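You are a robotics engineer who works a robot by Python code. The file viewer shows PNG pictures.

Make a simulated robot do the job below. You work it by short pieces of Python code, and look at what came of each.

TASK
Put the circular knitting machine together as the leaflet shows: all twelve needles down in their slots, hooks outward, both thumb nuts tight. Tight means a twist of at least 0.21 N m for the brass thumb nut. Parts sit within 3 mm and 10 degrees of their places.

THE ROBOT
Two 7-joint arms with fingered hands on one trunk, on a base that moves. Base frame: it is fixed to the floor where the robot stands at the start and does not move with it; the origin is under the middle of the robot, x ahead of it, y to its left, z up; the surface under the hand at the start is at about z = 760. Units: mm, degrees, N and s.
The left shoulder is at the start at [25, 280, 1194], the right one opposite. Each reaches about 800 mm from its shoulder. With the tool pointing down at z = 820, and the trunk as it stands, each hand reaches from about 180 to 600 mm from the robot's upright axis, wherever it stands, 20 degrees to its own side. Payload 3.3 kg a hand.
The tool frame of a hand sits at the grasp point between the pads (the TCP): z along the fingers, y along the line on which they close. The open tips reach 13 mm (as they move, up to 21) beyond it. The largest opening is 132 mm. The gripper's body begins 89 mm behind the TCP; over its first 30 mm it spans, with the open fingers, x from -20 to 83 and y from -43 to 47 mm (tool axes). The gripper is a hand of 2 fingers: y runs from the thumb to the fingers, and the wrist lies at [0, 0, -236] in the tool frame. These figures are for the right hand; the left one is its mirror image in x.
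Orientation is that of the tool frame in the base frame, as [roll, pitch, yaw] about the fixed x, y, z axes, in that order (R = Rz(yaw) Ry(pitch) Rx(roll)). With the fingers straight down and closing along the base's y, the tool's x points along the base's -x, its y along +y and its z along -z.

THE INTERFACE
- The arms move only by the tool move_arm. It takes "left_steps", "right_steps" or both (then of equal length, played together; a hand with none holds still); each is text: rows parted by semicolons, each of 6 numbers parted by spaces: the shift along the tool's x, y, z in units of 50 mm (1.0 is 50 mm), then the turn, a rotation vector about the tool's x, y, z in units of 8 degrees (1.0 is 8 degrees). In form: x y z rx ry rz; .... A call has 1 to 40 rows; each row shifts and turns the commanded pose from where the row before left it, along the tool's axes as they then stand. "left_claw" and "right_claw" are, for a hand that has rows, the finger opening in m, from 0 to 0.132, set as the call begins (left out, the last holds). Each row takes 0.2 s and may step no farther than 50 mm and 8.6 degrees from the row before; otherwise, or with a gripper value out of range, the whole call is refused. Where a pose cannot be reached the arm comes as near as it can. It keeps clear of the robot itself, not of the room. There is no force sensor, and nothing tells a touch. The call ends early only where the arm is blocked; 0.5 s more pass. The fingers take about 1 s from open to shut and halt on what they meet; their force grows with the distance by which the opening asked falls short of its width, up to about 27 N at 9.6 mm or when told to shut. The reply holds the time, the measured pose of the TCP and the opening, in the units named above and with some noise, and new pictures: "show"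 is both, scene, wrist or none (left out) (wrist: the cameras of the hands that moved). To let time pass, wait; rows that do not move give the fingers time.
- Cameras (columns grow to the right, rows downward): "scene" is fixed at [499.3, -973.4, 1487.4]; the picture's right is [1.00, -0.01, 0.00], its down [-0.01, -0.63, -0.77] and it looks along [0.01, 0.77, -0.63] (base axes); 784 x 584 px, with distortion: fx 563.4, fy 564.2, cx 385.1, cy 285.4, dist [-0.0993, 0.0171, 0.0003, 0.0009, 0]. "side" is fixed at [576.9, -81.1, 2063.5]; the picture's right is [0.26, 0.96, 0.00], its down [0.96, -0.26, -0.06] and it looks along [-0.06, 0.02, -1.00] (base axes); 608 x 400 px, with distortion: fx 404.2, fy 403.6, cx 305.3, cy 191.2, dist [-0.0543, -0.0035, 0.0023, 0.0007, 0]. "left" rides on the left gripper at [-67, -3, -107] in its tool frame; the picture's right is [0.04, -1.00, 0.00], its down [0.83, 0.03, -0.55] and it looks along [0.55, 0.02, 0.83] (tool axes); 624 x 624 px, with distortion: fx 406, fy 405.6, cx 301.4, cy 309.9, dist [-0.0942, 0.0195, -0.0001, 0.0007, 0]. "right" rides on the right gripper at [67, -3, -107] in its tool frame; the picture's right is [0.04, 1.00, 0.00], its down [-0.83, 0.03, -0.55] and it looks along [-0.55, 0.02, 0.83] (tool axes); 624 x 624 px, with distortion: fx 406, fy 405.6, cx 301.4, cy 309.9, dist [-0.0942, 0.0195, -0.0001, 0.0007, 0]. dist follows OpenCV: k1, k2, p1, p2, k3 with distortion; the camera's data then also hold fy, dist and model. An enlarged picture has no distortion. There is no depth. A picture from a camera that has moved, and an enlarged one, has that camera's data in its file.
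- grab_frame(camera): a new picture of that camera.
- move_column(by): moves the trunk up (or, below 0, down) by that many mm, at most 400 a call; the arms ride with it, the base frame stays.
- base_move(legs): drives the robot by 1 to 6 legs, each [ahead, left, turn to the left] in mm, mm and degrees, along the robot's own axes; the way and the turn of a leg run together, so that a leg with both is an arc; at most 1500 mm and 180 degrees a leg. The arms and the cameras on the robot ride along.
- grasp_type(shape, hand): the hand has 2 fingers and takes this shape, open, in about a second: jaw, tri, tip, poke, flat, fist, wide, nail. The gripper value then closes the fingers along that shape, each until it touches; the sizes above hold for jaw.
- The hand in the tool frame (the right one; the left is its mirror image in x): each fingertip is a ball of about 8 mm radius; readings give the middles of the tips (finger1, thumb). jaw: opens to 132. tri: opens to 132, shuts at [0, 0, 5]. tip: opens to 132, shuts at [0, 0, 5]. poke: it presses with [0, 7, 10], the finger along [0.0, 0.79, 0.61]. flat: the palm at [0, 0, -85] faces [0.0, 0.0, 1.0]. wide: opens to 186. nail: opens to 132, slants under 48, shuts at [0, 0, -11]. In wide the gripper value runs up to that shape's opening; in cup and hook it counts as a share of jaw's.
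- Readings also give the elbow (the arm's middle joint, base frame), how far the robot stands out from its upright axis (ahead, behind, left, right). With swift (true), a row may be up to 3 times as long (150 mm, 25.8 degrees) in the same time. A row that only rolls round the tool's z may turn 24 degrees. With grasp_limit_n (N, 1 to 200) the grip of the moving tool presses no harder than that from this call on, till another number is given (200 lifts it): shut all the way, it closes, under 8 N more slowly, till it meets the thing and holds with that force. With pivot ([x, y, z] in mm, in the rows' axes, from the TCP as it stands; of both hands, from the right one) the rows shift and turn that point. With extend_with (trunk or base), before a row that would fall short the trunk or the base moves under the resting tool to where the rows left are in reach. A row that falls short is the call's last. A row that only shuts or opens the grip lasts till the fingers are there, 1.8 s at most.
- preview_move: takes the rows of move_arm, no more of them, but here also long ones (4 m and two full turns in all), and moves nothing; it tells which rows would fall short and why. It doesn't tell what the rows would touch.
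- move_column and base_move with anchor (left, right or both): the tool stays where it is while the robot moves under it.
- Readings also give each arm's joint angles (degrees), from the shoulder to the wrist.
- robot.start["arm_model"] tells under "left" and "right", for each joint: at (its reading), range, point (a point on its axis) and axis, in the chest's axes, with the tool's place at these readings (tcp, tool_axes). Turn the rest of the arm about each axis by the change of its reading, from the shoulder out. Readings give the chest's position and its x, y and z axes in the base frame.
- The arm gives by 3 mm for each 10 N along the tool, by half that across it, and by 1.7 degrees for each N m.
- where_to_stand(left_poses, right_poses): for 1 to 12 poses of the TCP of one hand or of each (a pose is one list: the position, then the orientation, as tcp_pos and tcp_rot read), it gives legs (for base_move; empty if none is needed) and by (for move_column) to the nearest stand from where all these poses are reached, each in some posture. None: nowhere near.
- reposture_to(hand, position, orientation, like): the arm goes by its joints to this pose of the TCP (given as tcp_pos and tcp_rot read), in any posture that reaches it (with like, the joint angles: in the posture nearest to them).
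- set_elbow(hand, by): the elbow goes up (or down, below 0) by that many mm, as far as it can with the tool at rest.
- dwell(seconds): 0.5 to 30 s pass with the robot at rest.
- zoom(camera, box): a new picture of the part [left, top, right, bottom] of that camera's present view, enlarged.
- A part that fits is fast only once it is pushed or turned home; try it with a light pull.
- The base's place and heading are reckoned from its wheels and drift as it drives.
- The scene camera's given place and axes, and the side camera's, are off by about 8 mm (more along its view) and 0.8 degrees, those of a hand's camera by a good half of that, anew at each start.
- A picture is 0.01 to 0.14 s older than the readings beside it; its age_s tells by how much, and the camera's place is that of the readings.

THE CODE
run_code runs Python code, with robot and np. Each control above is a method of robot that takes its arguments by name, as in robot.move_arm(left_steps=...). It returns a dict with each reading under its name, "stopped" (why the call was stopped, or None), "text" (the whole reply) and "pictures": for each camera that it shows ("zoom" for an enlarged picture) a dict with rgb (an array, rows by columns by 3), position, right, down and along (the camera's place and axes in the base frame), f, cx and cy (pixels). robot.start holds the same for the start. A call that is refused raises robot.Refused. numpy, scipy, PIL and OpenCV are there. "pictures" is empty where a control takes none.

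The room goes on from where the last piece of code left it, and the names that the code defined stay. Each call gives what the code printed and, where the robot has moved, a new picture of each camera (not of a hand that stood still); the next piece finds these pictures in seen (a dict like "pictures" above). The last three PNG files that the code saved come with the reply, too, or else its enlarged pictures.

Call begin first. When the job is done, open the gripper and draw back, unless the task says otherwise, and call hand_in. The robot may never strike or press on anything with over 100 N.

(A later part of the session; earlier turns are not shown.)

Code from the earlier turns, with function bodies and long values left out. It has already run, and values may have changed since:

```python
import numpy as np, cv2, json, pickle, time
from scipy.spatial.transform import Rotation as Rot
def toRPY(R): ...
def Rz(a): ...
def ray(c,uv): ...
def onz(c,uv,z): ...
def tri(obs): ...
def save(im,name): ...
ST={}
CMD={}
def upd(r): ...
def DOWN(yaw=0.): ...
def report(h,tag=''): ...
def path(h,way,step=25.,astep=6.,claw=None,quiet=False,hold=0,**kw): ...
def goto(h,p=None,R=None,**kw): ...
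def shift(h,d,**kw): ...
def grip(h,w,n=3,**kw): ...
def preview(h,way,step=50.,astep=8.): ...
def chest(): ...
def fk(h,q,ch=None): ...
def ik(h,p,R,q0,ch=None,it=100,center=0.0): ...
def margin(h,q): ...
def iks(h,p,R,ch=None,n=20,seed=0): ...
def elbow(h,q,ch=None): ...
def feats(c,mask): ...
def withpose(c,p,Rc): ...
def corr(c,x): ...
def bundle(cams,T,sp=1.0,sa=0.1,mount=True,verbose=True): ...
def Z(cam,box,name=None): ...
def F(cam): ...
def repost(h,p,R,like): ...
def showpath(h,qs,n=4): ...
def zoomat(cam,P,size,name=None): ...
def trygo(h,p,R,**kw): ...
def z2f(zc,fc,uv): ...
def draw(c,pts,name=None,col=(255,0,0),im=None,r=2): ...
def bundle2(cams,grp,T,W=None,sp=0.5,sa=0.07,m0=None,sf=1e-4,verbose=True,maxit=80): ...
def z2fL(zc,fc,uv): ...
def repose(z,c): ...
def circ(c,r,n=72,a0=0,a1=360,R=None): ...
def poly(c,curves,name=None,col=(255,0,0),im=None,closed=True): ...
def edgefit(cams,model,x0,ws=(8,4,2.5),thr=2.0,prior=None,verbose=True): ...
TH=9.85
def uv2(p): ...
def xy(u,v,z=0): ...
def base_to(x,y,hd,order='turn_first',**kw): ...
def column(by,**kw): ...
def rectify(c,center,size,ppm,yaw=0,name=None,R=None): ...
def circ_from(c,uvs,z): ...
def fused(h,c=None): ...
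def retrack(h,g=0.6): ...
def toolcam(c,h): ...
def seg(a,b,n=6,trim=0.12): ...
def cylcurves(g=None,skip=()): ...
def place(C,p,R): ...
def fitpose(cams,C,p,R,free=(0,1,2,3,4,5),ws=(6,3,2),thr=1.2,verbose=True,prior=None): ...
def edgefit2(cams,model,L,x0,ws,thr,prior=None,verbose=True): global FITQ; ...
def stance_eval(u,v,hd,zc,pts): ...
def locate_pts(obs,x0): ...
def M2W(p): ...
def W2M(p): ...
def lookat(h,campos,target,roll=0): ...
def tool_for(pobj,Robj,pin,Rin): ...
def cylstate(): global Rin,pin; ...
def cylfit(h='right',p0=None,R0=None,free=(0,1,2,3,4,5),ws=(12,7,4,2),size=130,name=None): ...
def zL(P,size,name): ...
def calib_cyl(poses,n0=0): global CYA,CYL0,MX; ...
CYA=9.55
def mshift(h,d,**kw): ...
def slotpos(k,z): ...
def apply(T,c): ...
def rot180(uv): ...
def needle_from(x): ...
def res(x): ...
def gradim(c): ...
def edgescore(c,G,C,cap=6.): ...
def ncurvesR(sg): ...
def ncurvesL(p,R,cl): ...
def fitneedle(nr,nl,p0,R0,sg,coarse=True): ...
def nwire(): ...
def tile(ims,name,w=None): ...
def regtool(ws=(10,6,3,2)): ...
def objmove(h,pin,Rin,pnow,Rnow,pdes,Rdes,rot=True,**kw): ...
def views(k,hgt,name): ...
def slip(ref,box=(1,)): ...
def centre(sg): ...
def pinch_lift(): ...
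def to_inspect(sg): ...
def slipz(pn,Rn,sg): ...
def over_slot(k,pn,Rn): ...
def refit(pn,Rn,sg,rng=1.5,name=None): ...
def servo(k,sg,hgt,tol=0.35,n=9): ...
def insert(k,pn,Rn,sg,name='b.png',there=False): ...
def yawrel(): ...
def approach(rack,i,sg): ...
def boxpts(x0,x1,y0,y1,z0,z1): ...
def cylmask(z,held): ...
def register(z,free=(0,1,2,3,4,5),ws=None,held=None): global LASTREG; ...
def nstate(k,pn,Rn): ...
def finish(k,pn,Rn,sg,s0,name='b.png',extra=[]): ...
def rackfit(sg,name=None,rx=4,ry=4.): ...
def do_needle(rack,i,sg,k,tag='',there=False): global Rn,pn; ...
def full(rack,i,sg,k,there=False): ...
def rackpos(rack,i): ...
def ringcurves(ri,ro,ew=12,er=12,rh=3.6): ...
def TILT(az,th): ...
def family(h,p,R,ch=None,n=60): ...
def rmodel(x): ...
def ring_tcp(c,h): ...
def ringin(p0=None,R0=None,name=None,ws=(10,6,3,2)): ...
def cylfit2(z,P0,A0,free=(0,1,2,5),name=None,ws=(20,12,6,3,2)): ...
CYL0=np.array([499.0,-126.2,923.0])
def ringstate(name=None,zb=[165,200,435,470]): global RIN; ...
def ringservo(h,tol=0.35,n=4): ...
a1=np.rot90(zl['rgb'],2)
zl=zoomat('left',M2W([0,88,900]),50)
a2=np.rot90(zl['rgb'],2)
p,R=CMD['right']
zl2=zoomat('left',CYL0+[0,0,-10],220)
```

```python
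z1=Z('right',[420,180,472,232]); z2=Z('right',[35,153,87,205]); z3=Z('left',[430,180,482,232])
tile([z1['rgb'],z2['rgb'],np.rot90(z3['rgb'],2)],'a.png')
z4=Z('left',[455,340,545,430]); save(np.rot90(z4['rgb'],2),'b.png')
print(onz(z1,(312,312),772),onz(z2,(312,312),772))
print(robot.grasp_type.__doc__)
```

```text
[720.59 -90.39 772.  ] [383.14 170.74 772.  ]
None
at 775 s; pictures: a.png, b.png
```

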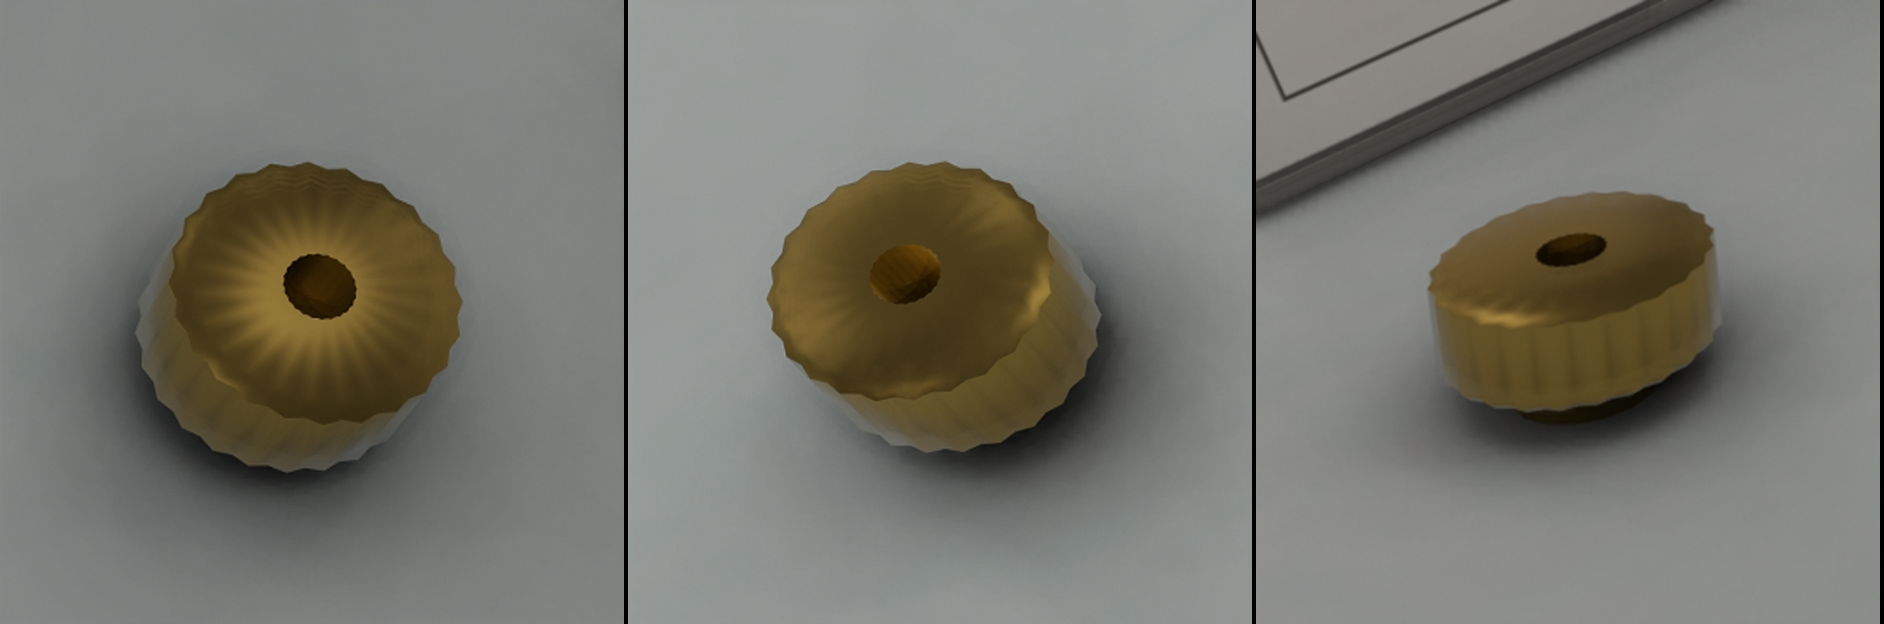

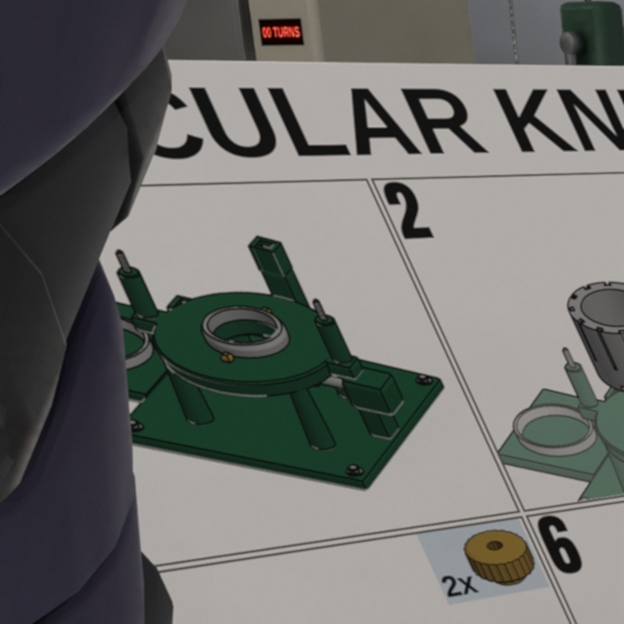

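```python
import time
Pn,err=tri([(z1,(320,286)),(z3,(308,374))]); print('nut1 top',Pn,err)
print('dia',np.linalg.norm(onz(z1,(172,262),Pn[2])-onz(z1,(462,302),Pn[2])),'hole',np.linalg.norm(onz(z1,(283,281),Pn[2])-onz(z1,(357,291),Pn[2])))
shift('right',[-40,-60,30],step=20,quiet=True)
ims=[];PROF={}
for sh in ('jaw','tip','nail'):
    upd(robot.grasp_type(shape=sh,hand='right'))
    grip('right',32,n=7,quiet=True); print(sh,ST['right_opening'],ST['right_fingertips'])
    c=toolcam(F('right'),'right'); PROF[sh]=c
    W=[np.array([[0,y,z] for z in (15,-85)],float) for y in (-50,-40,-30,-20,20,30,40,50)]
    W=[seg(w[0],w[1],20,0) for w in W]+[seg([0,-50,z],[0,50,z],20,0) for z in (0,-20,-40,-60)]
    ims.append(poly(c,W,closed=False,col=(0,255,0))[200:])
tile(ims,'a.png')
```

```text
nut1 top [718.91 -89.96 778.22] [0.33, 0.33]
dia 27.477646871844588 hole 7.009196823533177
jaw 31.9 [[0.2, 24.2, 5.0], [-0.1, -24.2, 5.2]]
tip 32.0 [[-0.5, 24.8, 4.7], [0.2, -24.6, 5.0]]
nail 31.7 [[0.0, 24.5, -11.0], [0.3, -24.1, -11.1]]
at 789 s; pictures: scene, right, side, a.png
```

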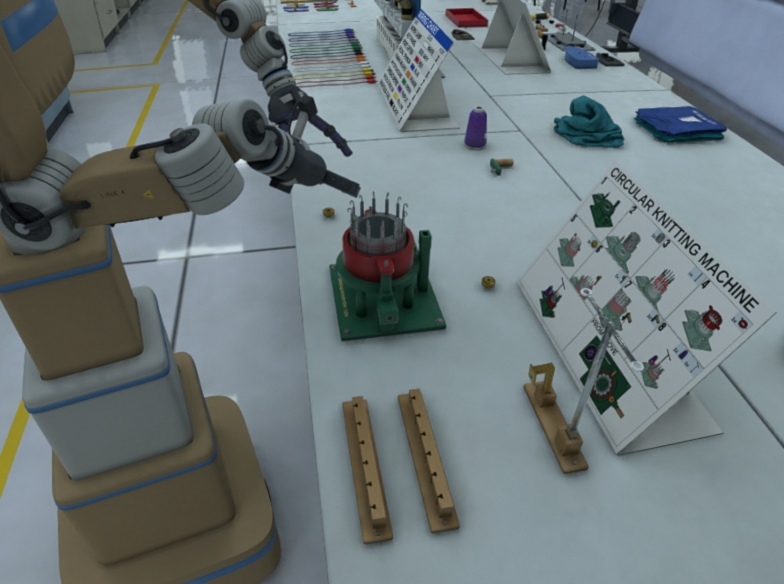

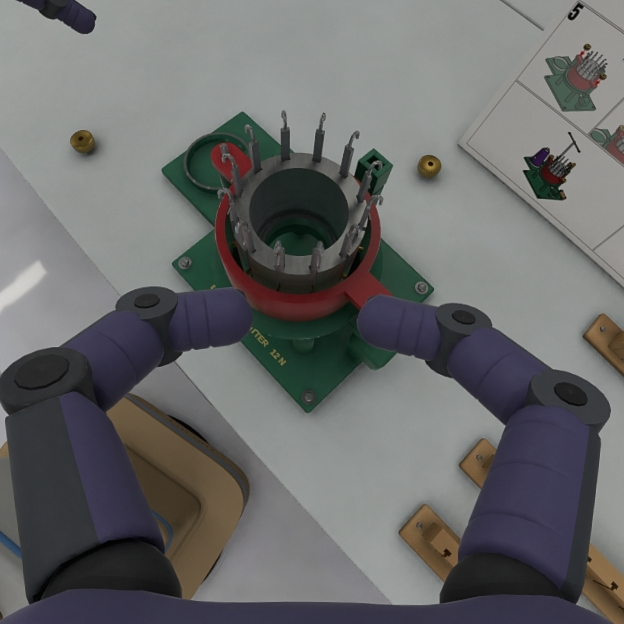

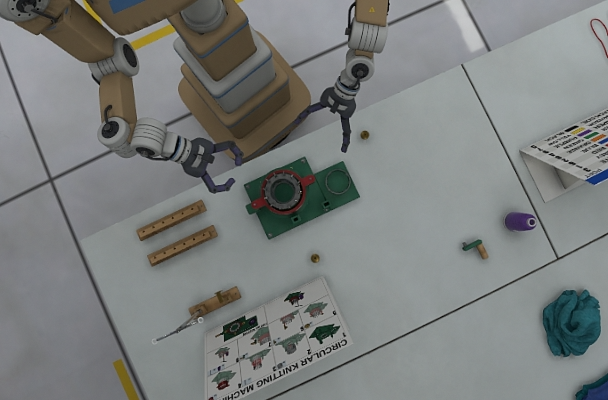

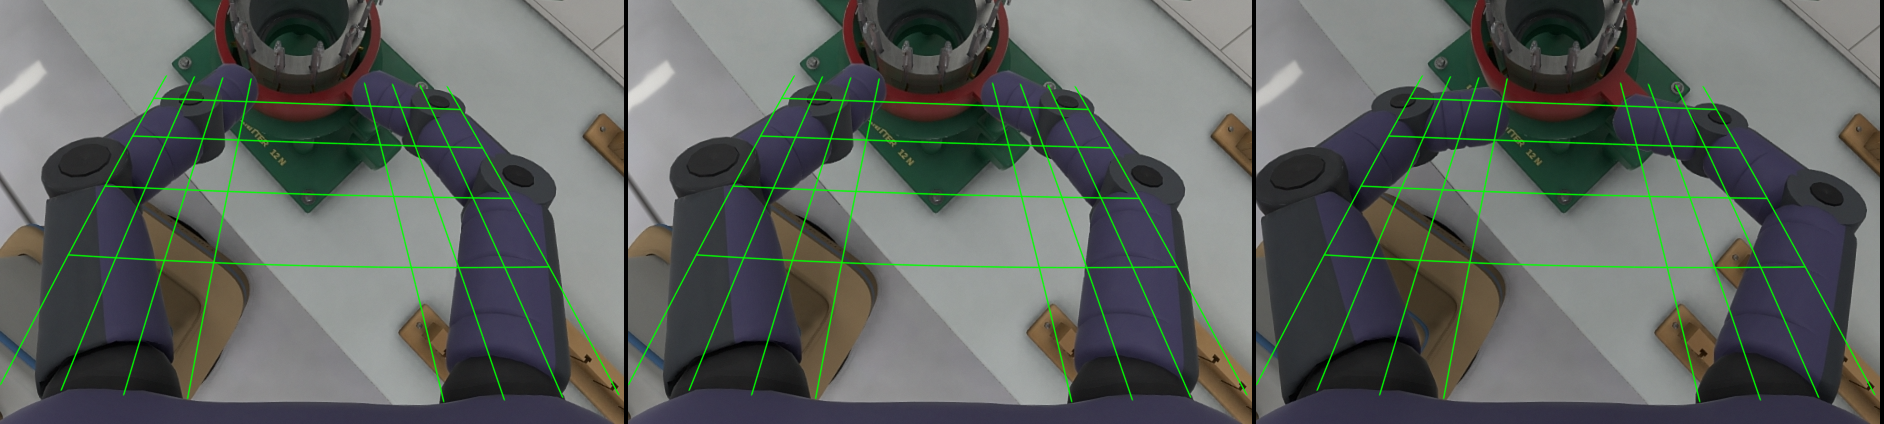

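```python
upd(robot.grasp_type(shape='flat',hand='right')); print(ST['right_opening'],ST['right_fingertips'])
grip('right',32,n=7,quiet=True); print(ST['right_opening'],ST['right_fingertips'])
save(F('right')['rgb'],'a.png')
upd(robot.grasp_type(shape='jaw',hand='right'))
def chest_at(u,v,hd,z):
    b=xy(u,v); R=Rz(TH+hd); return np.array([b[0],b[1],z])+R@[6,0,0],R
N1=np.array([718.9,-90,778.]); N2=np.array([383.1,170.7,778.]); print(uv2(N1),uv2(N2),uv2(CYL0))
q0=np.array([100,10,-115,95,-68,8,0.])
for st in [(150,-110,0,1230),(150,-50,0,1230),(150,0,0,1230),(150,0,0,1260),(150,-110,0,1200),(130,-50,10,1230)]:
    ch=chest_at(*st); out=[]
    for P in (N1*[1,1,0]+[0,0,778],N1*[1,1,0]+[0,0,1010],M2W([0,-88,920]),M2W([0,-88,1010])):
        q,e,a=ik('right',P,DOWN(CYA+90),q0,ch,center=0.2); q,e,a=ik('right',P,DOWN(CYA+90),q,ch)
        out.append((q.round().astype(int).tolist(),round(e,1),round(margin('right',q).min())))
    print(st); [print('   ',o) for o in out]
```

```text
0.1 [[0.1, 33.8, 16.5], [-0.4, 23.7, 1.1]]
0.1 [[-0.7, 35.2, 15.8], [-0.3, 24.6, 0.3]]
[ 692.91 -211.66  778.  ] [406.65 102.65 778.  ] [ 470.06 -209.7   923.  ]
(150, -110, 0, 1230)
    ([81, -13, -147, 19, -3, 63, 14], np.float64(163.5), 0)
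    ([109, -19, -147, 30, -32, 76, -8], np.float64(117.0), 0)
    ([107, 24, -115, 120, -67, 5, 4], np.float64(0.0), 17)
    ([123, 25, -113, 122, -67, 21, 6], np.float64(0.0), 17)
(150, -50, 0, 1230)
    ([74, -14, -147, 2, -5, 71, 6], np.float64(174.6), 0)
    ([109, -13, -147, 34, -48, 69, -26], np.float64(79.4), 0)
    ([107, 36, -116, 123, -70, 4, -5], np.float64(0.0), 14)
    ([124, 36, -115, 125, -71, 20, -3], np.float64(0.0), 13)
(150, 0, 0, 1230)
    ([77, -6, -147, 12, -6, 65, 1], np.float64(159.2), 0)
    ([109, -7, -147, 35, -56, 65, -38], np.float64(57.1), 0)
    ([107, 46, -116, 123, -72, 3, -15], np.float64(0.0), 12)
    ([126, 45, -118, 125, -74, 20, -13], np.float64(0.0), 10)
(150, 0, 0, 1260)
    ([70, -8, -147, 2, -5, 68, 1], np.float64(164.3), 0)
    ([104, -7, -147, 33, -58, 61, -40], np.float64(39.6), 0)
    ([101, 46, -115, 120, -71, -2, -17], np.float64(0.0), 13)
    ([120, 45, -118, 125, -74, 14, -13], np.float64(0.0), 10)
(150, -110, 0, 1200)
    ([84, -14, -147, 20, -4, 65, 13], np.float64(155.8), 0)
    ([113, -19, -147, 31, -29, 79, -6], np.float64(122.8), 0)
    ([112, 24, -114, 121, -67, 10, 5], np.float64(0.0), 17)
    ([128, 25, -112, 121, -68, 27, 5], np.float64(0.0), 16)
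(130, -50, 10, 1230)
    ([77, -3, -147, 19, -37, 51, -23], np.float64(59.3), 0)
    ([111, 3, -142, 42, -69, 51, -40], np.float64(0.0), 5)
    ([108, 49, -117, 131, -73, 1, -1], np.float64(0.0), 11)
    ([128, 49, -117, 133, -75, 19, 1], np.float64(0.0), 9)
at 798 s; pictures: scene, right, side, a.png
```

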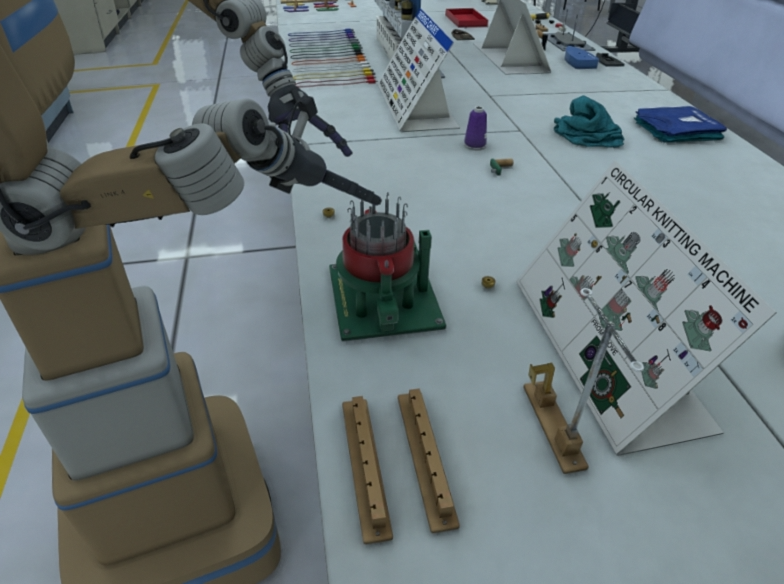

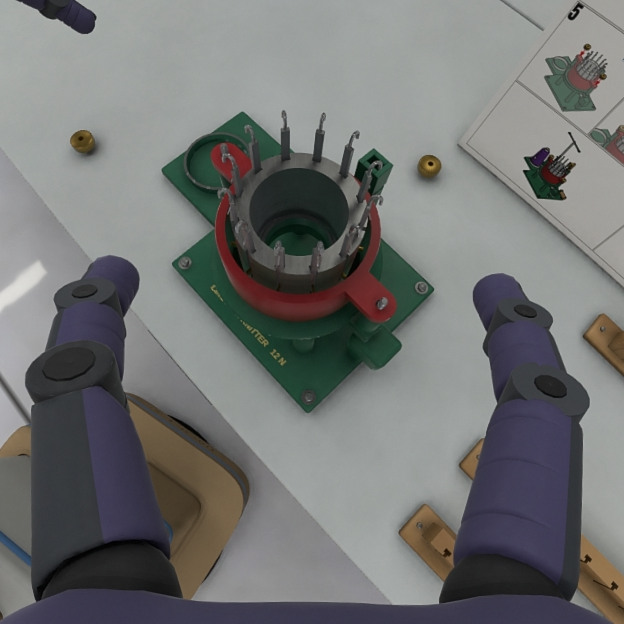

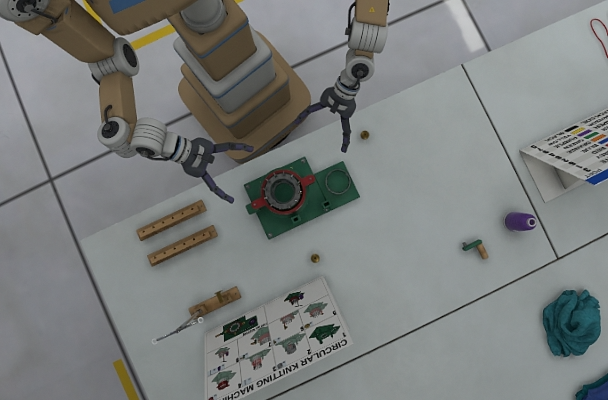

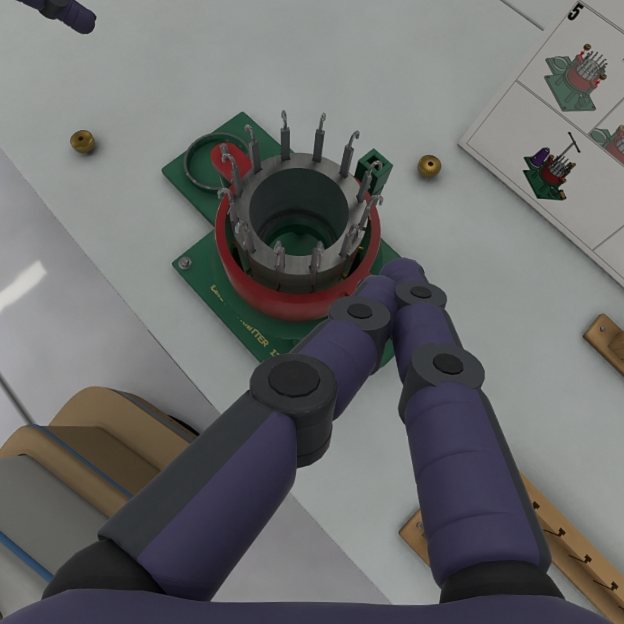

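```python
for st in [(150,-110,0,1230),(150,0,0,1230),(130,-50,15,1230),(130,-50,25,1230),(110,-110,25,1230),(110,-110,25,1280),(110,-110,35,1250)]:
    ch=chest_at(*st); print(st)
    for P in (N1*[1,1,0]+[0,0,778],N1*[1,1,0]+[0,0,1000]):
        Q=iks('right',P,DOWN(CYA+90),ch,n=8)
        print('   ',[(q.round().astype(int).tolist(),round(margin('right',q).min()),W2M(elbow('right',q,ch)).round().astype(int).tolist()) for q in Q[:2]])
print(robot.where_to_stand(right_poses=[list(N1)+list(toRPY(DOWN(CYA+90)))]))
```

```text
(150, -110, 0, 1230)
    []
    []
(150, 0, 0, 1230)
    []
    []
(130, -50, 15, 1230)
    [([56, 11, -11, 26, -60, -72, -109], 24, [11, -89, 1093]), ([78, 8, -126, 26, -60, 27, -46], 21, [30, -48, 1154])]
    [([112, -11, 129, 57, 72, 37, 61], 12, [9, 2, 1324]), ([112, 17, -129, 56, -75, 35, -38], 9, [32, -94, 1321])]
(130, -50, 25, 1230)
    [([75, 36, -101, 58, -67, 0, -42], 17, [80, -118, 1162]), ([78, -9, 110, 59, 66, 1, 63], 14, [47, 53, 1165])]
    [([117, -11, 123, 83, 66, 30, 45], 12, [23, 56, 1352]), ([118, 38, -126, 79, -77, 24, -28], 7, [68, -137, 1330])]
(110, -110, 25, 1230)
    [([50, 15, -2, 34, -67, -78, -99], 17, [22, -112, 1073]), ([76, 19, -105, 33, -68, 9, -47], 16, [54, -89, 1154])]
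    [([114, -10, 127, 66, 70, 34, 62], 13, [11, -1, 1334]), ([113, 25, -127, 63, -76, 31, -29], 8, [54, -126, 1325])]
(110, -110, 25, 1280)
    [([50, 14, -10, 25, -48, -67, -113], 23, [19, -105, 1120]), ([71, 10, -133, 23, -50, 31, -33], 14, [34, -58, 1170])]
    [([106, -12, 124, 65, 69, 27, 62], 11, [17, 8, 1349]), ([105, 27, -122, 63, -74, 24, -29], 10, [64, -130, 1340])]
(110, -110, 35, 1250)
    [([70, 42, -96, 60, -66, -3, -37], 18, [98, -133, 1168]), ([75, -5, 108, 60, 66, -3, 69], 18, [47, 45, 1167])]
    [([116, 46, -124, 84, -78, 19, -20], 6, [95, -160, 1334]), ([-51, 142, 28, 90, -55, 30, -10], 5, [79, -139, 1382])]
{'stopped': None, 'text': 'legs: [[300.0, 75.0, 0.0]]\nby: -300.0', 'legs': [[300.0, 75.0, 0.0]], 'by': -300.0, 'pictures': {}}
at 798 s; pictures: scene, side
```

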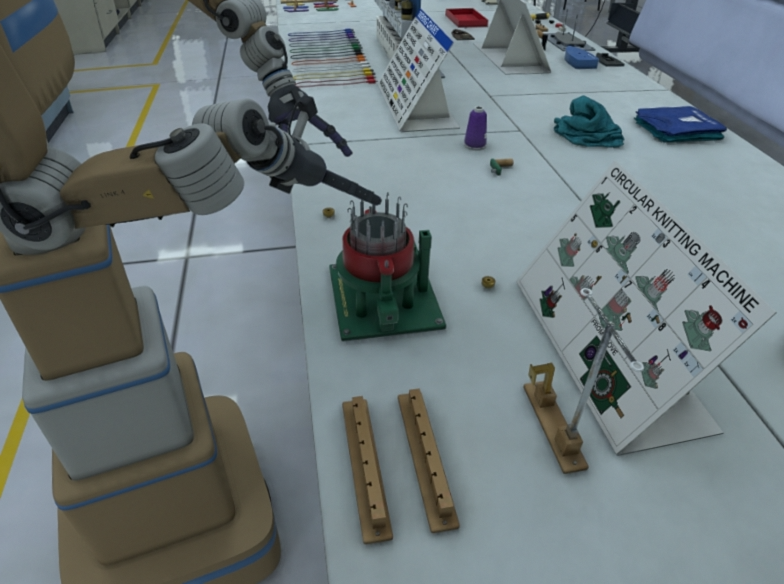

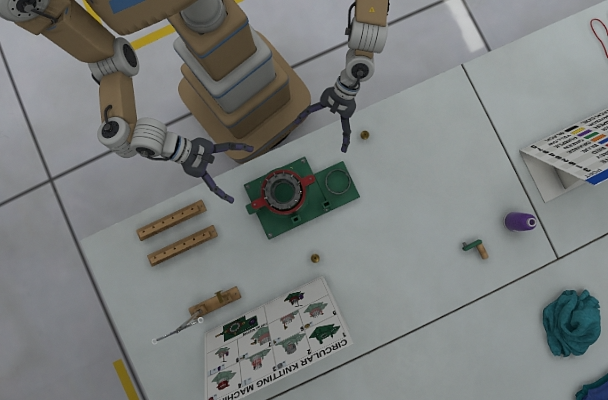

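```python
goto('left',[52.9,236.1,1201.5],np.array(Rot.from_matrix([[0.99,-0.15,0],[-0.15,-0.99,0],[0,0,-1.]]).as_matrix()),step=35,astep=8)
q=np.array(ST['right_joint angles']); print(q)
WP=[q,np.array([45,15,0,85,-30,-65,30.]),np.array([70,35,-50,85,-60,-45,10.]),np.array([100,25,-110,100,-68,5,0.])]
showpath('right',WP)
```

```text
left t 801.6 pos [  50.7  235.6 1198.1] rpy [-179.9   -0.4   -8.7] err [-2.2 -0.5 -3.4] [ 0.04 -0.41 -0.08] open 131.8 q [ 128   62 -122  135  -79   13   38] 
[  4.1  -5.6  24.8 108.  -72.2 -54.9 111. ]
[ 14.  -0.  19. 102. -62. -57.  91.] tcp [ 505. -206. 1111.] z [ 0.54  0.58 -0.6 ] elb [ 163. -421. 1173.] wr [ 377. -344. 1254.]
[ 25.   5.  12.  96. -51. -60.  70.] tcp [ 574. -207. 1166.] z [ 0.64  0.52 -0.57] elb [ 216. -423. 1197.] wr [ 424. -330. 1301.]
[ 35.  10.   6.  91. -41. -62.  50.] tcp [ 637. -222. 1229.] z [ 0.73  0.43 -0.53] elb [ 262. -428. 1230.] wr [ 463. -324. 1353.]
[ 45.  15.   0.  85. -30. -65.  30.] tcp [ 690. -252. 1298.] z [ 0.82  0.32 -0.47] elb [ 301. -435. 1270.] wr [ 496. -327. 1410.]
[ 51.  20. -12.  85. -38. -60.  25.] tcp [ 677. -201. 1334.] z [ 0.82  0.4  -0.41] elb [ 321. -447. 1298.] wr [ 484. -295. 1432.]
[ 58.  25. -25.  85. -45. -55.  20.] tcp [ 658. -169. 1338.] z [ 0.79  0.45 -0.42] elb [ 336. -460. 1326.] wr [ 472. -276. 1438.]
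[ 64.  30. -38.  85. -52. -50.  15.] tcp [ 641. -163. 1317.] z [ 0.74  0.46 -0.49] elb [ 346. -476. 1354.] wr [ 465. -271. 1432.]
[ 70.  35. -50.  85. -60. -45.  10.] tcp [ 630. -188. 1280.] z [ 0.7   0.4  -0.59] elb [ 352. -494. 1381.] wr [ 464. -282. 1420.]
[ 78.  32. -65.  89. -62. -32.   8.] tcp [ 556. -123. 1251.] z [ 0.52  0.52 -0.68] elb [ 358. -475. 1405.] wr [ 433. -245. 1411.]
[ 85.  30. -80.  92. -64. -20.   5.] tcp [ 481. -108. 1206.] z [ 0.32  0.5  -0.8 ] elb [ 362. -459. 1431.] wr [ 404. -226. 1397.]
[ 92.  28. -95.  96. -66.  -8.   2.] tcp [ 419. -142. 1160.] z [ 0.15  0.34 -0.93] elb [ 362. -445. 1459.] wr [ 384. -223. 1379.]
[ 100.   25. -110.  100.  -68.    5.    0.] tcp [ 377. -215. 1127.] z [ 0.01  0.09 -1.  ] elb [ 359. -435. 1488.] wr [ 374. -236. 1363.]
at 802 s; pictures: scene, left, side
```

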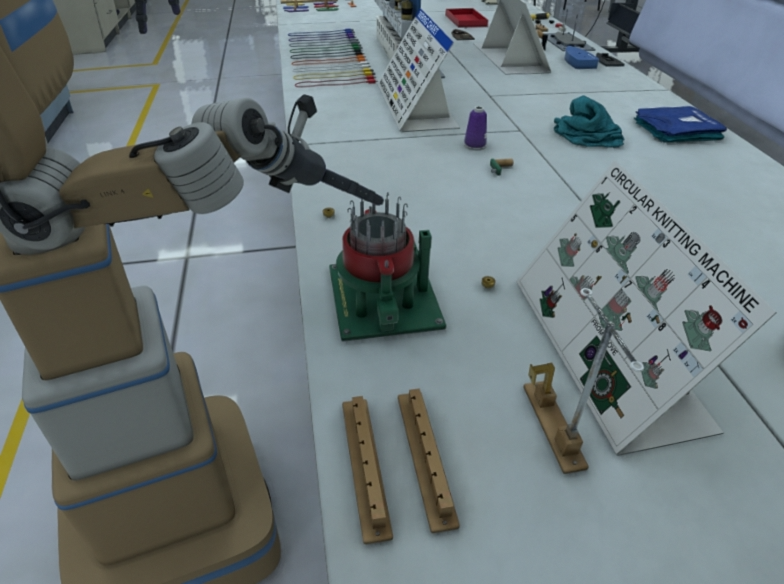

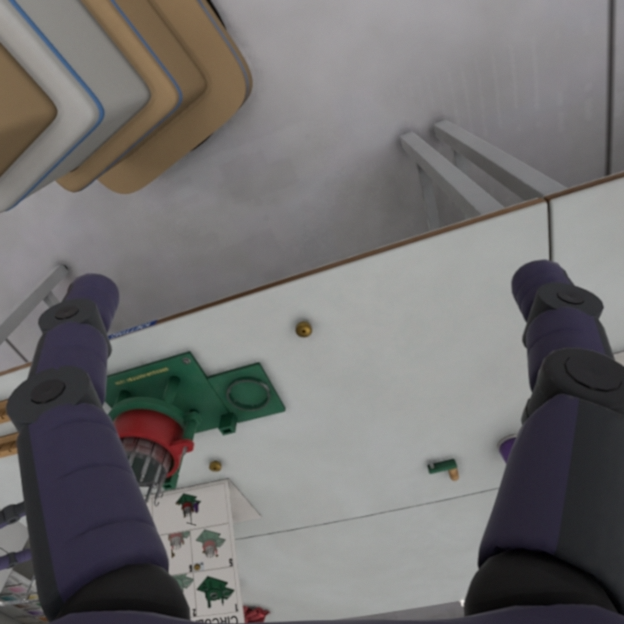

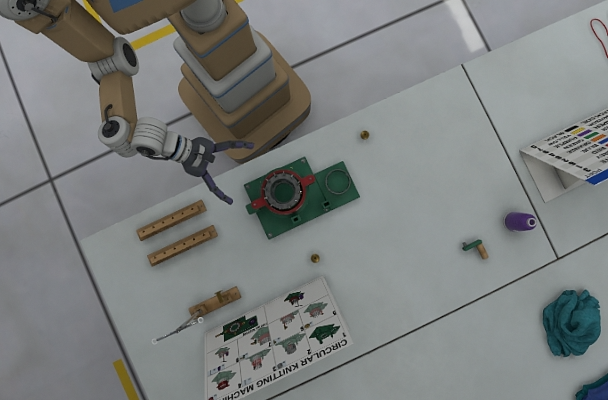

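```python
for w in [np.array([35,10,6,95,-41,-58,50.]),WP[2],WP[3]]:
    p,R=fk('right',w); repost('right',p,R,list(w))
goto('right',CMD['right'][0]+[0,0,60],DOWN(CYA+90),hold=1,claw=45)
```

```text
right t 803.8 pos [ 634.6 -207.3 1274.8] rpy [115.  -16.  115.6] err [ 0.21 -0.93  0.2 ] [ 0.03  0.17 -0.22] open 131.6 q [ 35  10   7  97 -43 -59  51] 
 right t 805.8 pos [ 632.1 -186.9 1278.6] rpy [-179.5   53.7 -150. ] err [ 0.34  0.36 -0.43] [-0.09 -0.05 -0.02] open 131.6 q [ 70  35 -49  86 -62 -46  11] 
 right t 807.8 pos [ 378.2 -215.2 1126.8] rpy [-178.5    4.9  -81.5] err [-0.2   0.28  0.21] [ 0.08 -0.21 -0.02] open 131.6 q [ 102   25 -112  102  -67    5    2] 
 right t 809.0 pos [ 377.4 -215.  1188.1] rpy [-179.9    0.2  -80.5] err [-1.    0.48  1.51] [ 0.21 -0.07 -0.05] open 75.2 q [ 112   20 -113   99  -72   18    2]
at 809 s; pictures: scene, right, side
```

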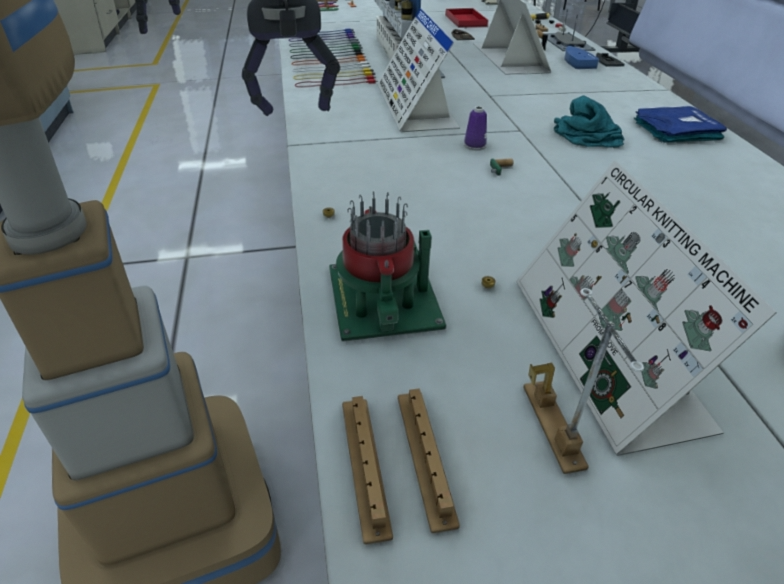

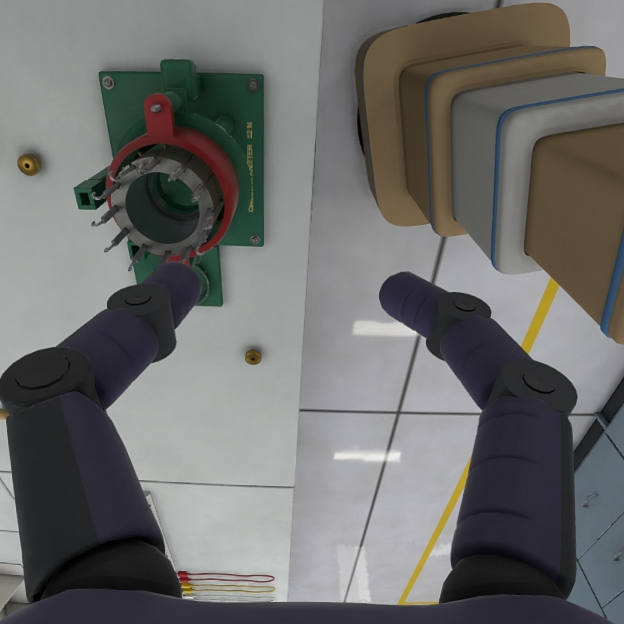

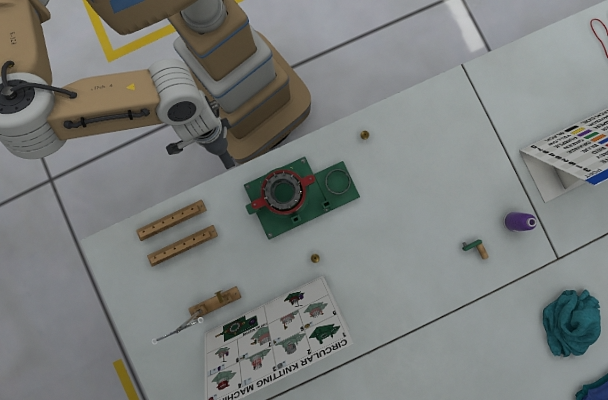

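```python
b=xy(100,-60); base_to(b[0],b[1],TH+35,order='turn_first')
column(-190); report('right'); print(chest()[0], ST['stands out'], W2M(CMD['right'][0]))
Rn1=DOWN(CYA+90)
print(preview('right',[(N1*[1,1,0]+[0,0,1010],Rn1),(N1+[0,0,0],Rn1)]))
```

```text
base [112.9, -36.9, 44.1] None [463.0, 310.0, 594.0, 419.0]
chest [115.6, -32.9, 1257.8] None
 right t 816.1 pos [521.6 108.1 997. ] rpy [-179.9    0.1  -59.8] err [0. 0. 0.] [0. 0. 0.] open 45.0 q [104  22 -99  98 -84  12   0] 
[ 115.6  -32.9 1257.8] [465.0, 310.0, 596.0, 422.0] [ 61.16 227.3  997.  ]
every row is in reach
right fingertips at the last pose, as now bent (base frame): [[690.0, -95.0, 772.0], [749.0, -85.0, 773.0]]
at 816 s; pictures: scene, right, left, side
```

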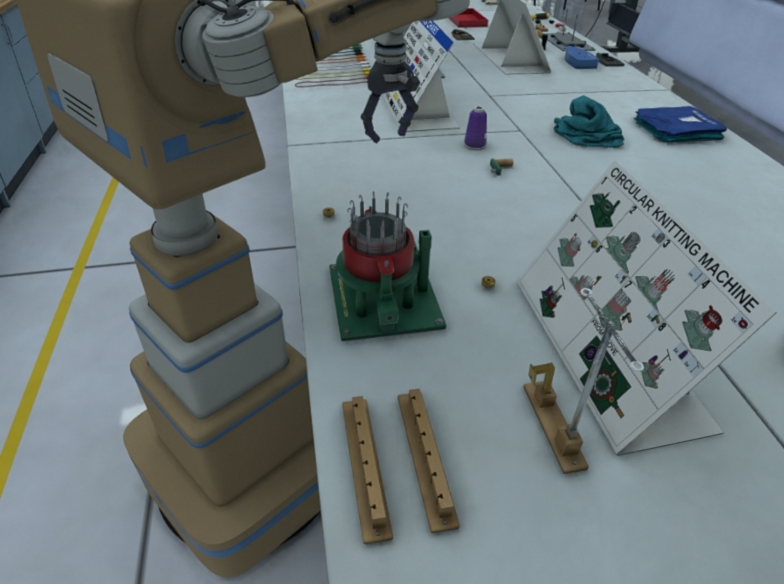

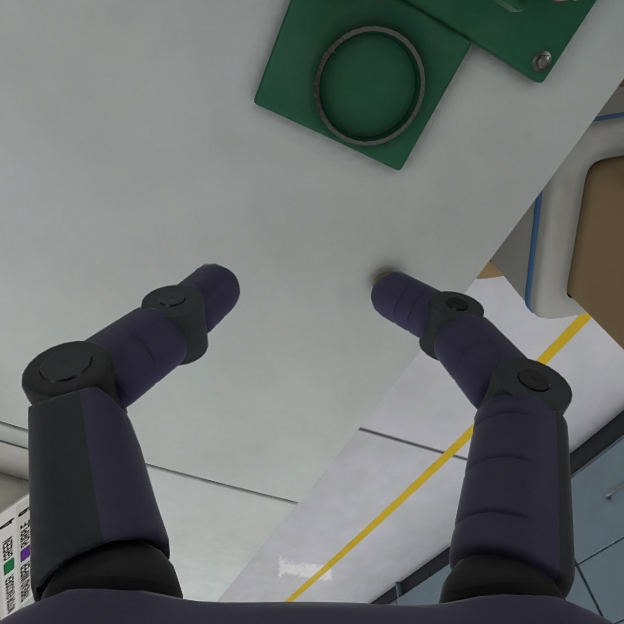

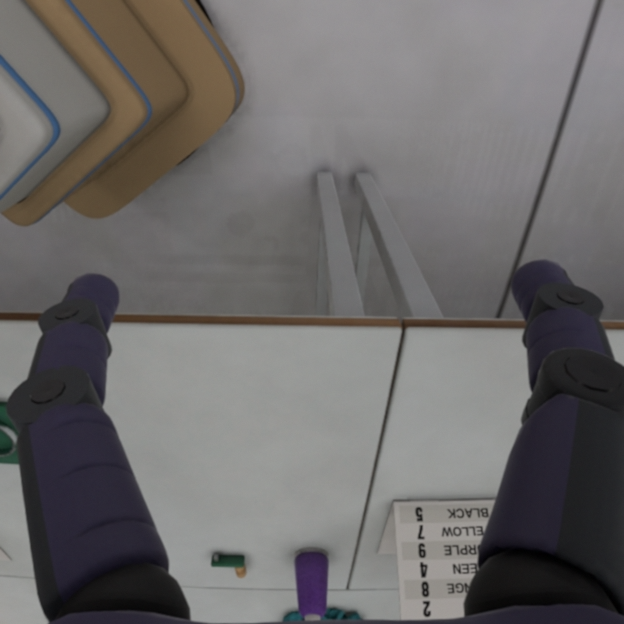

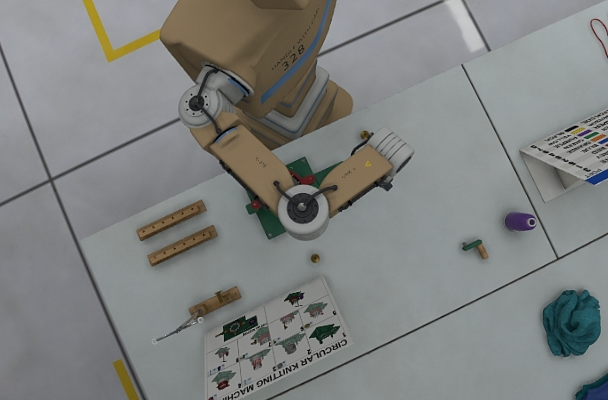

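```python
Rn1=DOWN(CYA+55)
path('right',[(N1*[1,1,0]+[0,0,1000],Rn1),(N1*[1,1,0]+[0,0,850],Rn1,20)],step=30,hold=1)
print(W2M(elbow('right',ST['right_joint angles'])))
c1=F('right'); z1=zoomat('right',N1,60); save(z1['rgb'],'a.png')
```

```text
right t 820.7 pos [720.  -89.6 848.7] rpy [ 179.8   -0.2 -115.1] err [ 1.1  0.4 -1.3] [-0.1   0.27  0.35] open 45.0 q [  96   51 -127   79  -58    9    9] 
[  95.74 -126.38 1258.17]
at 821 s; pictures: scene, right, side, a.png
```

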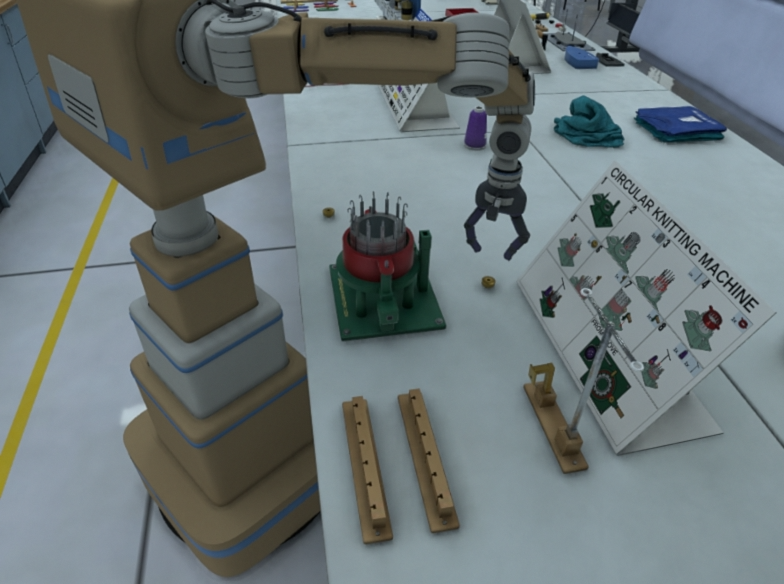

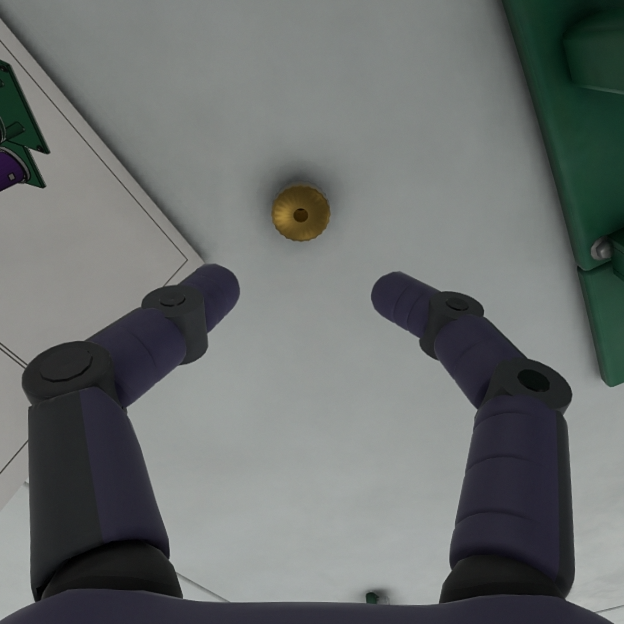

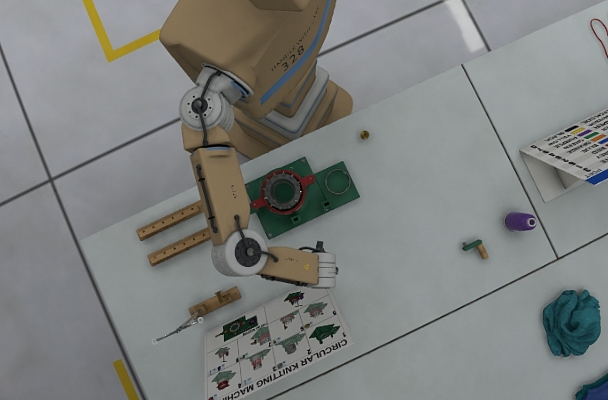

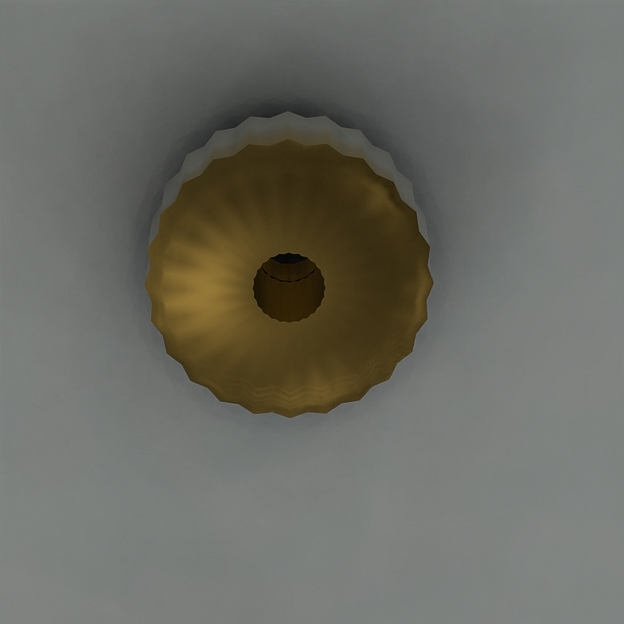

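```python
P=onz(z1,(289,283),777.5); print(P)
goto('right',P*[1,1,0]+[0,0,800],Rn1,step=12,hold=1)
z2=zoomat('right',P,45); save(z2['rgb'],'a.png')
def nutmodel(x,i):
    return [circ([x[0],x[1],x[2]],x[3],48),circ([x[0],x[1],x[2]-x[5]],x[4],96)]
x=edgefit([z1,z2],nutmodel,[P[0],P[1],778.2,3.45,13.4,1.5],ws=(20,12,8,5))
tile([poly(z,nutmodel(x,0)) for z in (z1,z2)],'b.png')
```

```text
[719.75 -93.8  777.5 ]
 right t 822.1 pos [719.8 -93.1 798.1] rpy [ 179.8   -0.3 -115.1] err [ 0.05  0.7  -1.9 ] [-0.19  0.31  0.35] open 45.0 q [  87   48 -127   72  -51    9    7] 
fit [721.73 -89.06 764.98   3.64  14.49   1.13] n 218 med 0.77
at 822 s; pictures: scene, right, side, a.png, b.png
```

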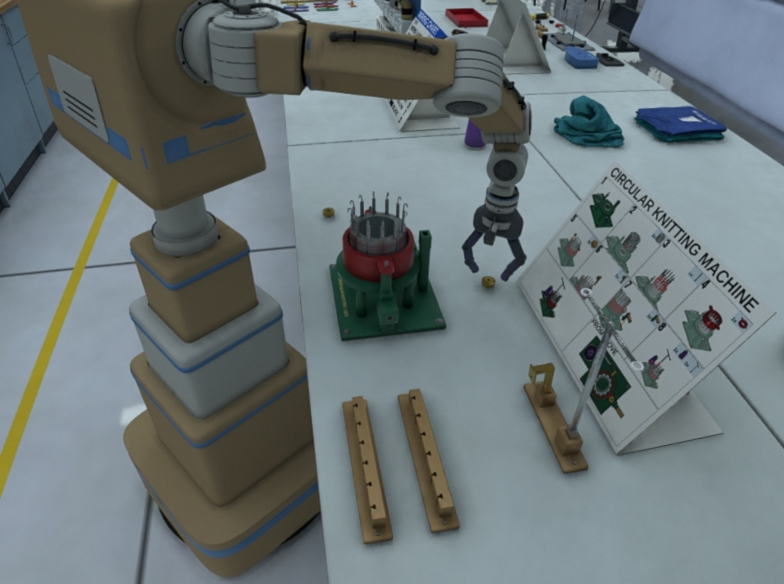

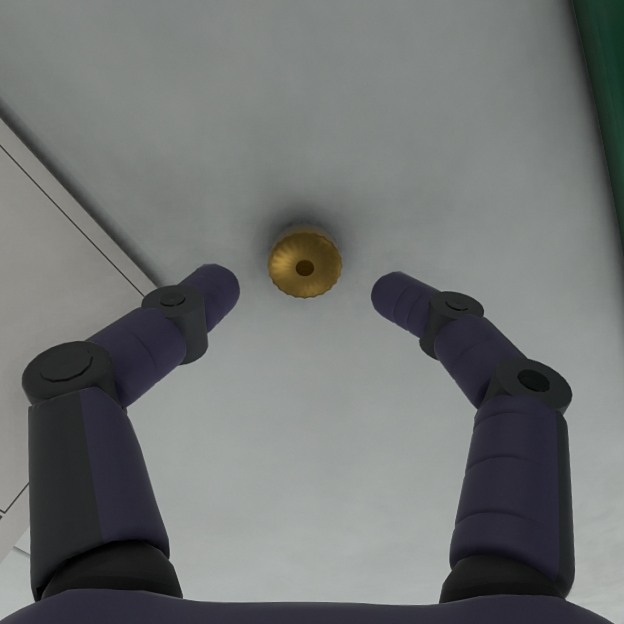

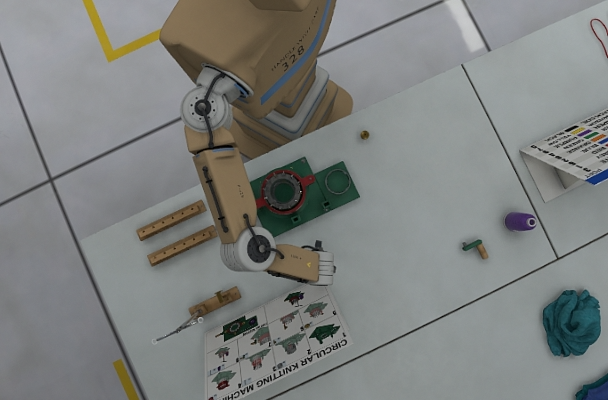

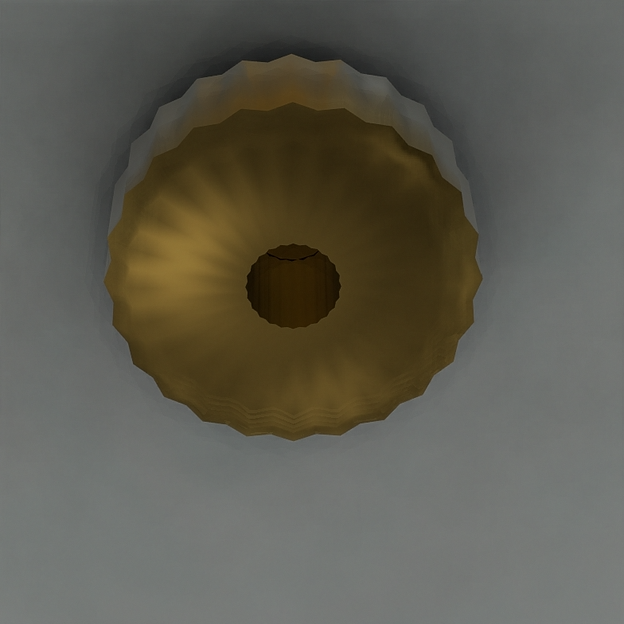

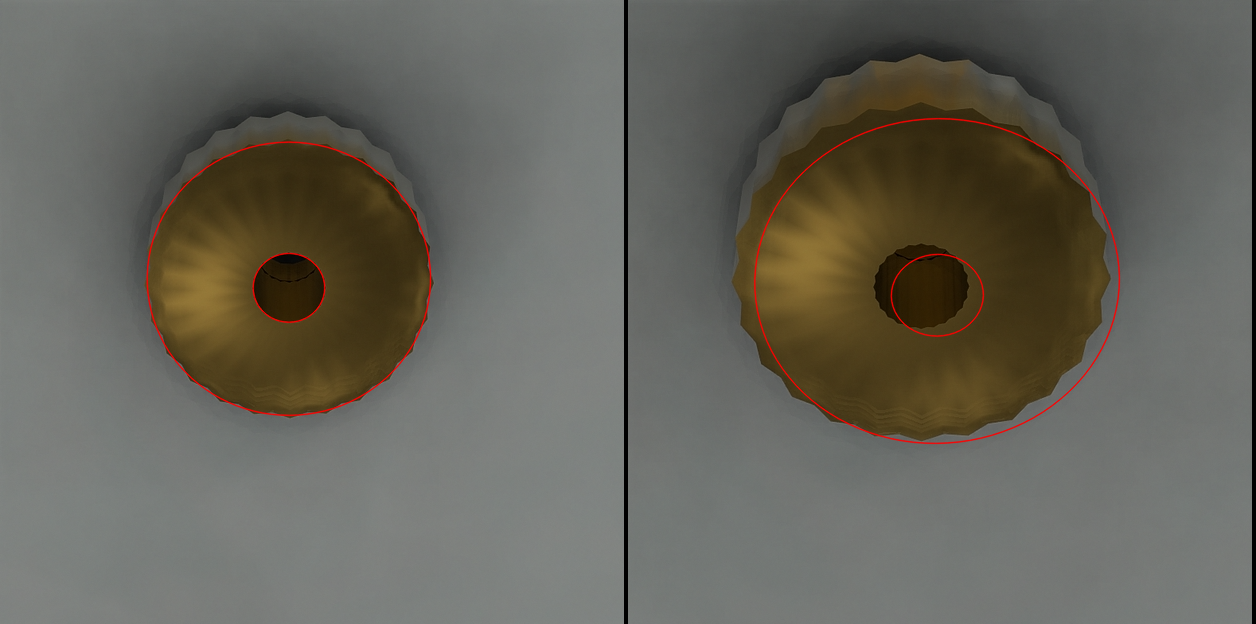

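```python
def star(r1,r2,z,ph=0,ks=range(24),n=3):
    C=[]
    for k in ks:
        a=np.radians(ph+15*k+np.array([-7.5,0,7.5])); Pp=np.stack([np.array([r2,r1,r2])*np.cos(a),np.array([r2,r1,r2])*np.sin(a),[z]*3],1)
        C+=[seg(Pp[0],Pp[1],n,.2),seg(Pp[1],Pp[2],n,.2)]
    return C
res=[]
for z,tips,hole,bot in ((z1,[(145,284),(433,283),(288,139),(290,418)],(289,287),(288,111)),(z2,[(104,281),(483,279),(292,102),(293,441)],(293.5,286),(291.5,54))):
    for D in (27,28):
        f=lambda h:np.linalg.norm(onz(z,tips[0],h)-onz(z,tips[1],h))-D
        from scipy.optimize import brentq
        h=brentq(f,700,830); T=np.array([onz(z,t,h) for t in tips]); cen=(T[0]+T[1])/2
        o,v=ray(z,bot); hb=o[2]+v[2]*((T[2]-o)[:2]@v[:2])/(v[:2]@v[:2])
        o,v=ray(z,hole); hh=o[2]+v[2]*((cen-o)[:2]@v[:2])/(v[:2]@v[:2])
        print(D,'rim z',round(h,1),'centre',cen,(T[2]+T[3])/2,'other dia',np.linalg.norm(T[2]-T[3]).round(2),'head height',round(h-hb,1),'hole above rim',round(hh-h,2))
```

```text
27 rim z 780.2 centre [719.39 -94.68 780.17] [719.42 -94.61 780.17] other dia 27.12 head height 8.8 hole above rim 0.91
28 rim z 773.6 centre [720.31 -92.41 773.6 ] [720.33 -92.35 773.6 ] other dia 28.12 head height 9.2 hole above rim 0.95
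27 rim z 778.7 centre [719.77 -97.47 778.71] [719.85 -97.49 778.71] other dia 27.01 head height 8.7 hole above rim 0.91
28 rim z 773.9 centre [720.67 -95.13 773.91] [720.75 -95.15 773.91] other dia 28.02 head height 9.0 hole above rim 0.95
at 822 s; pictures: none, as the robot has not moved
```

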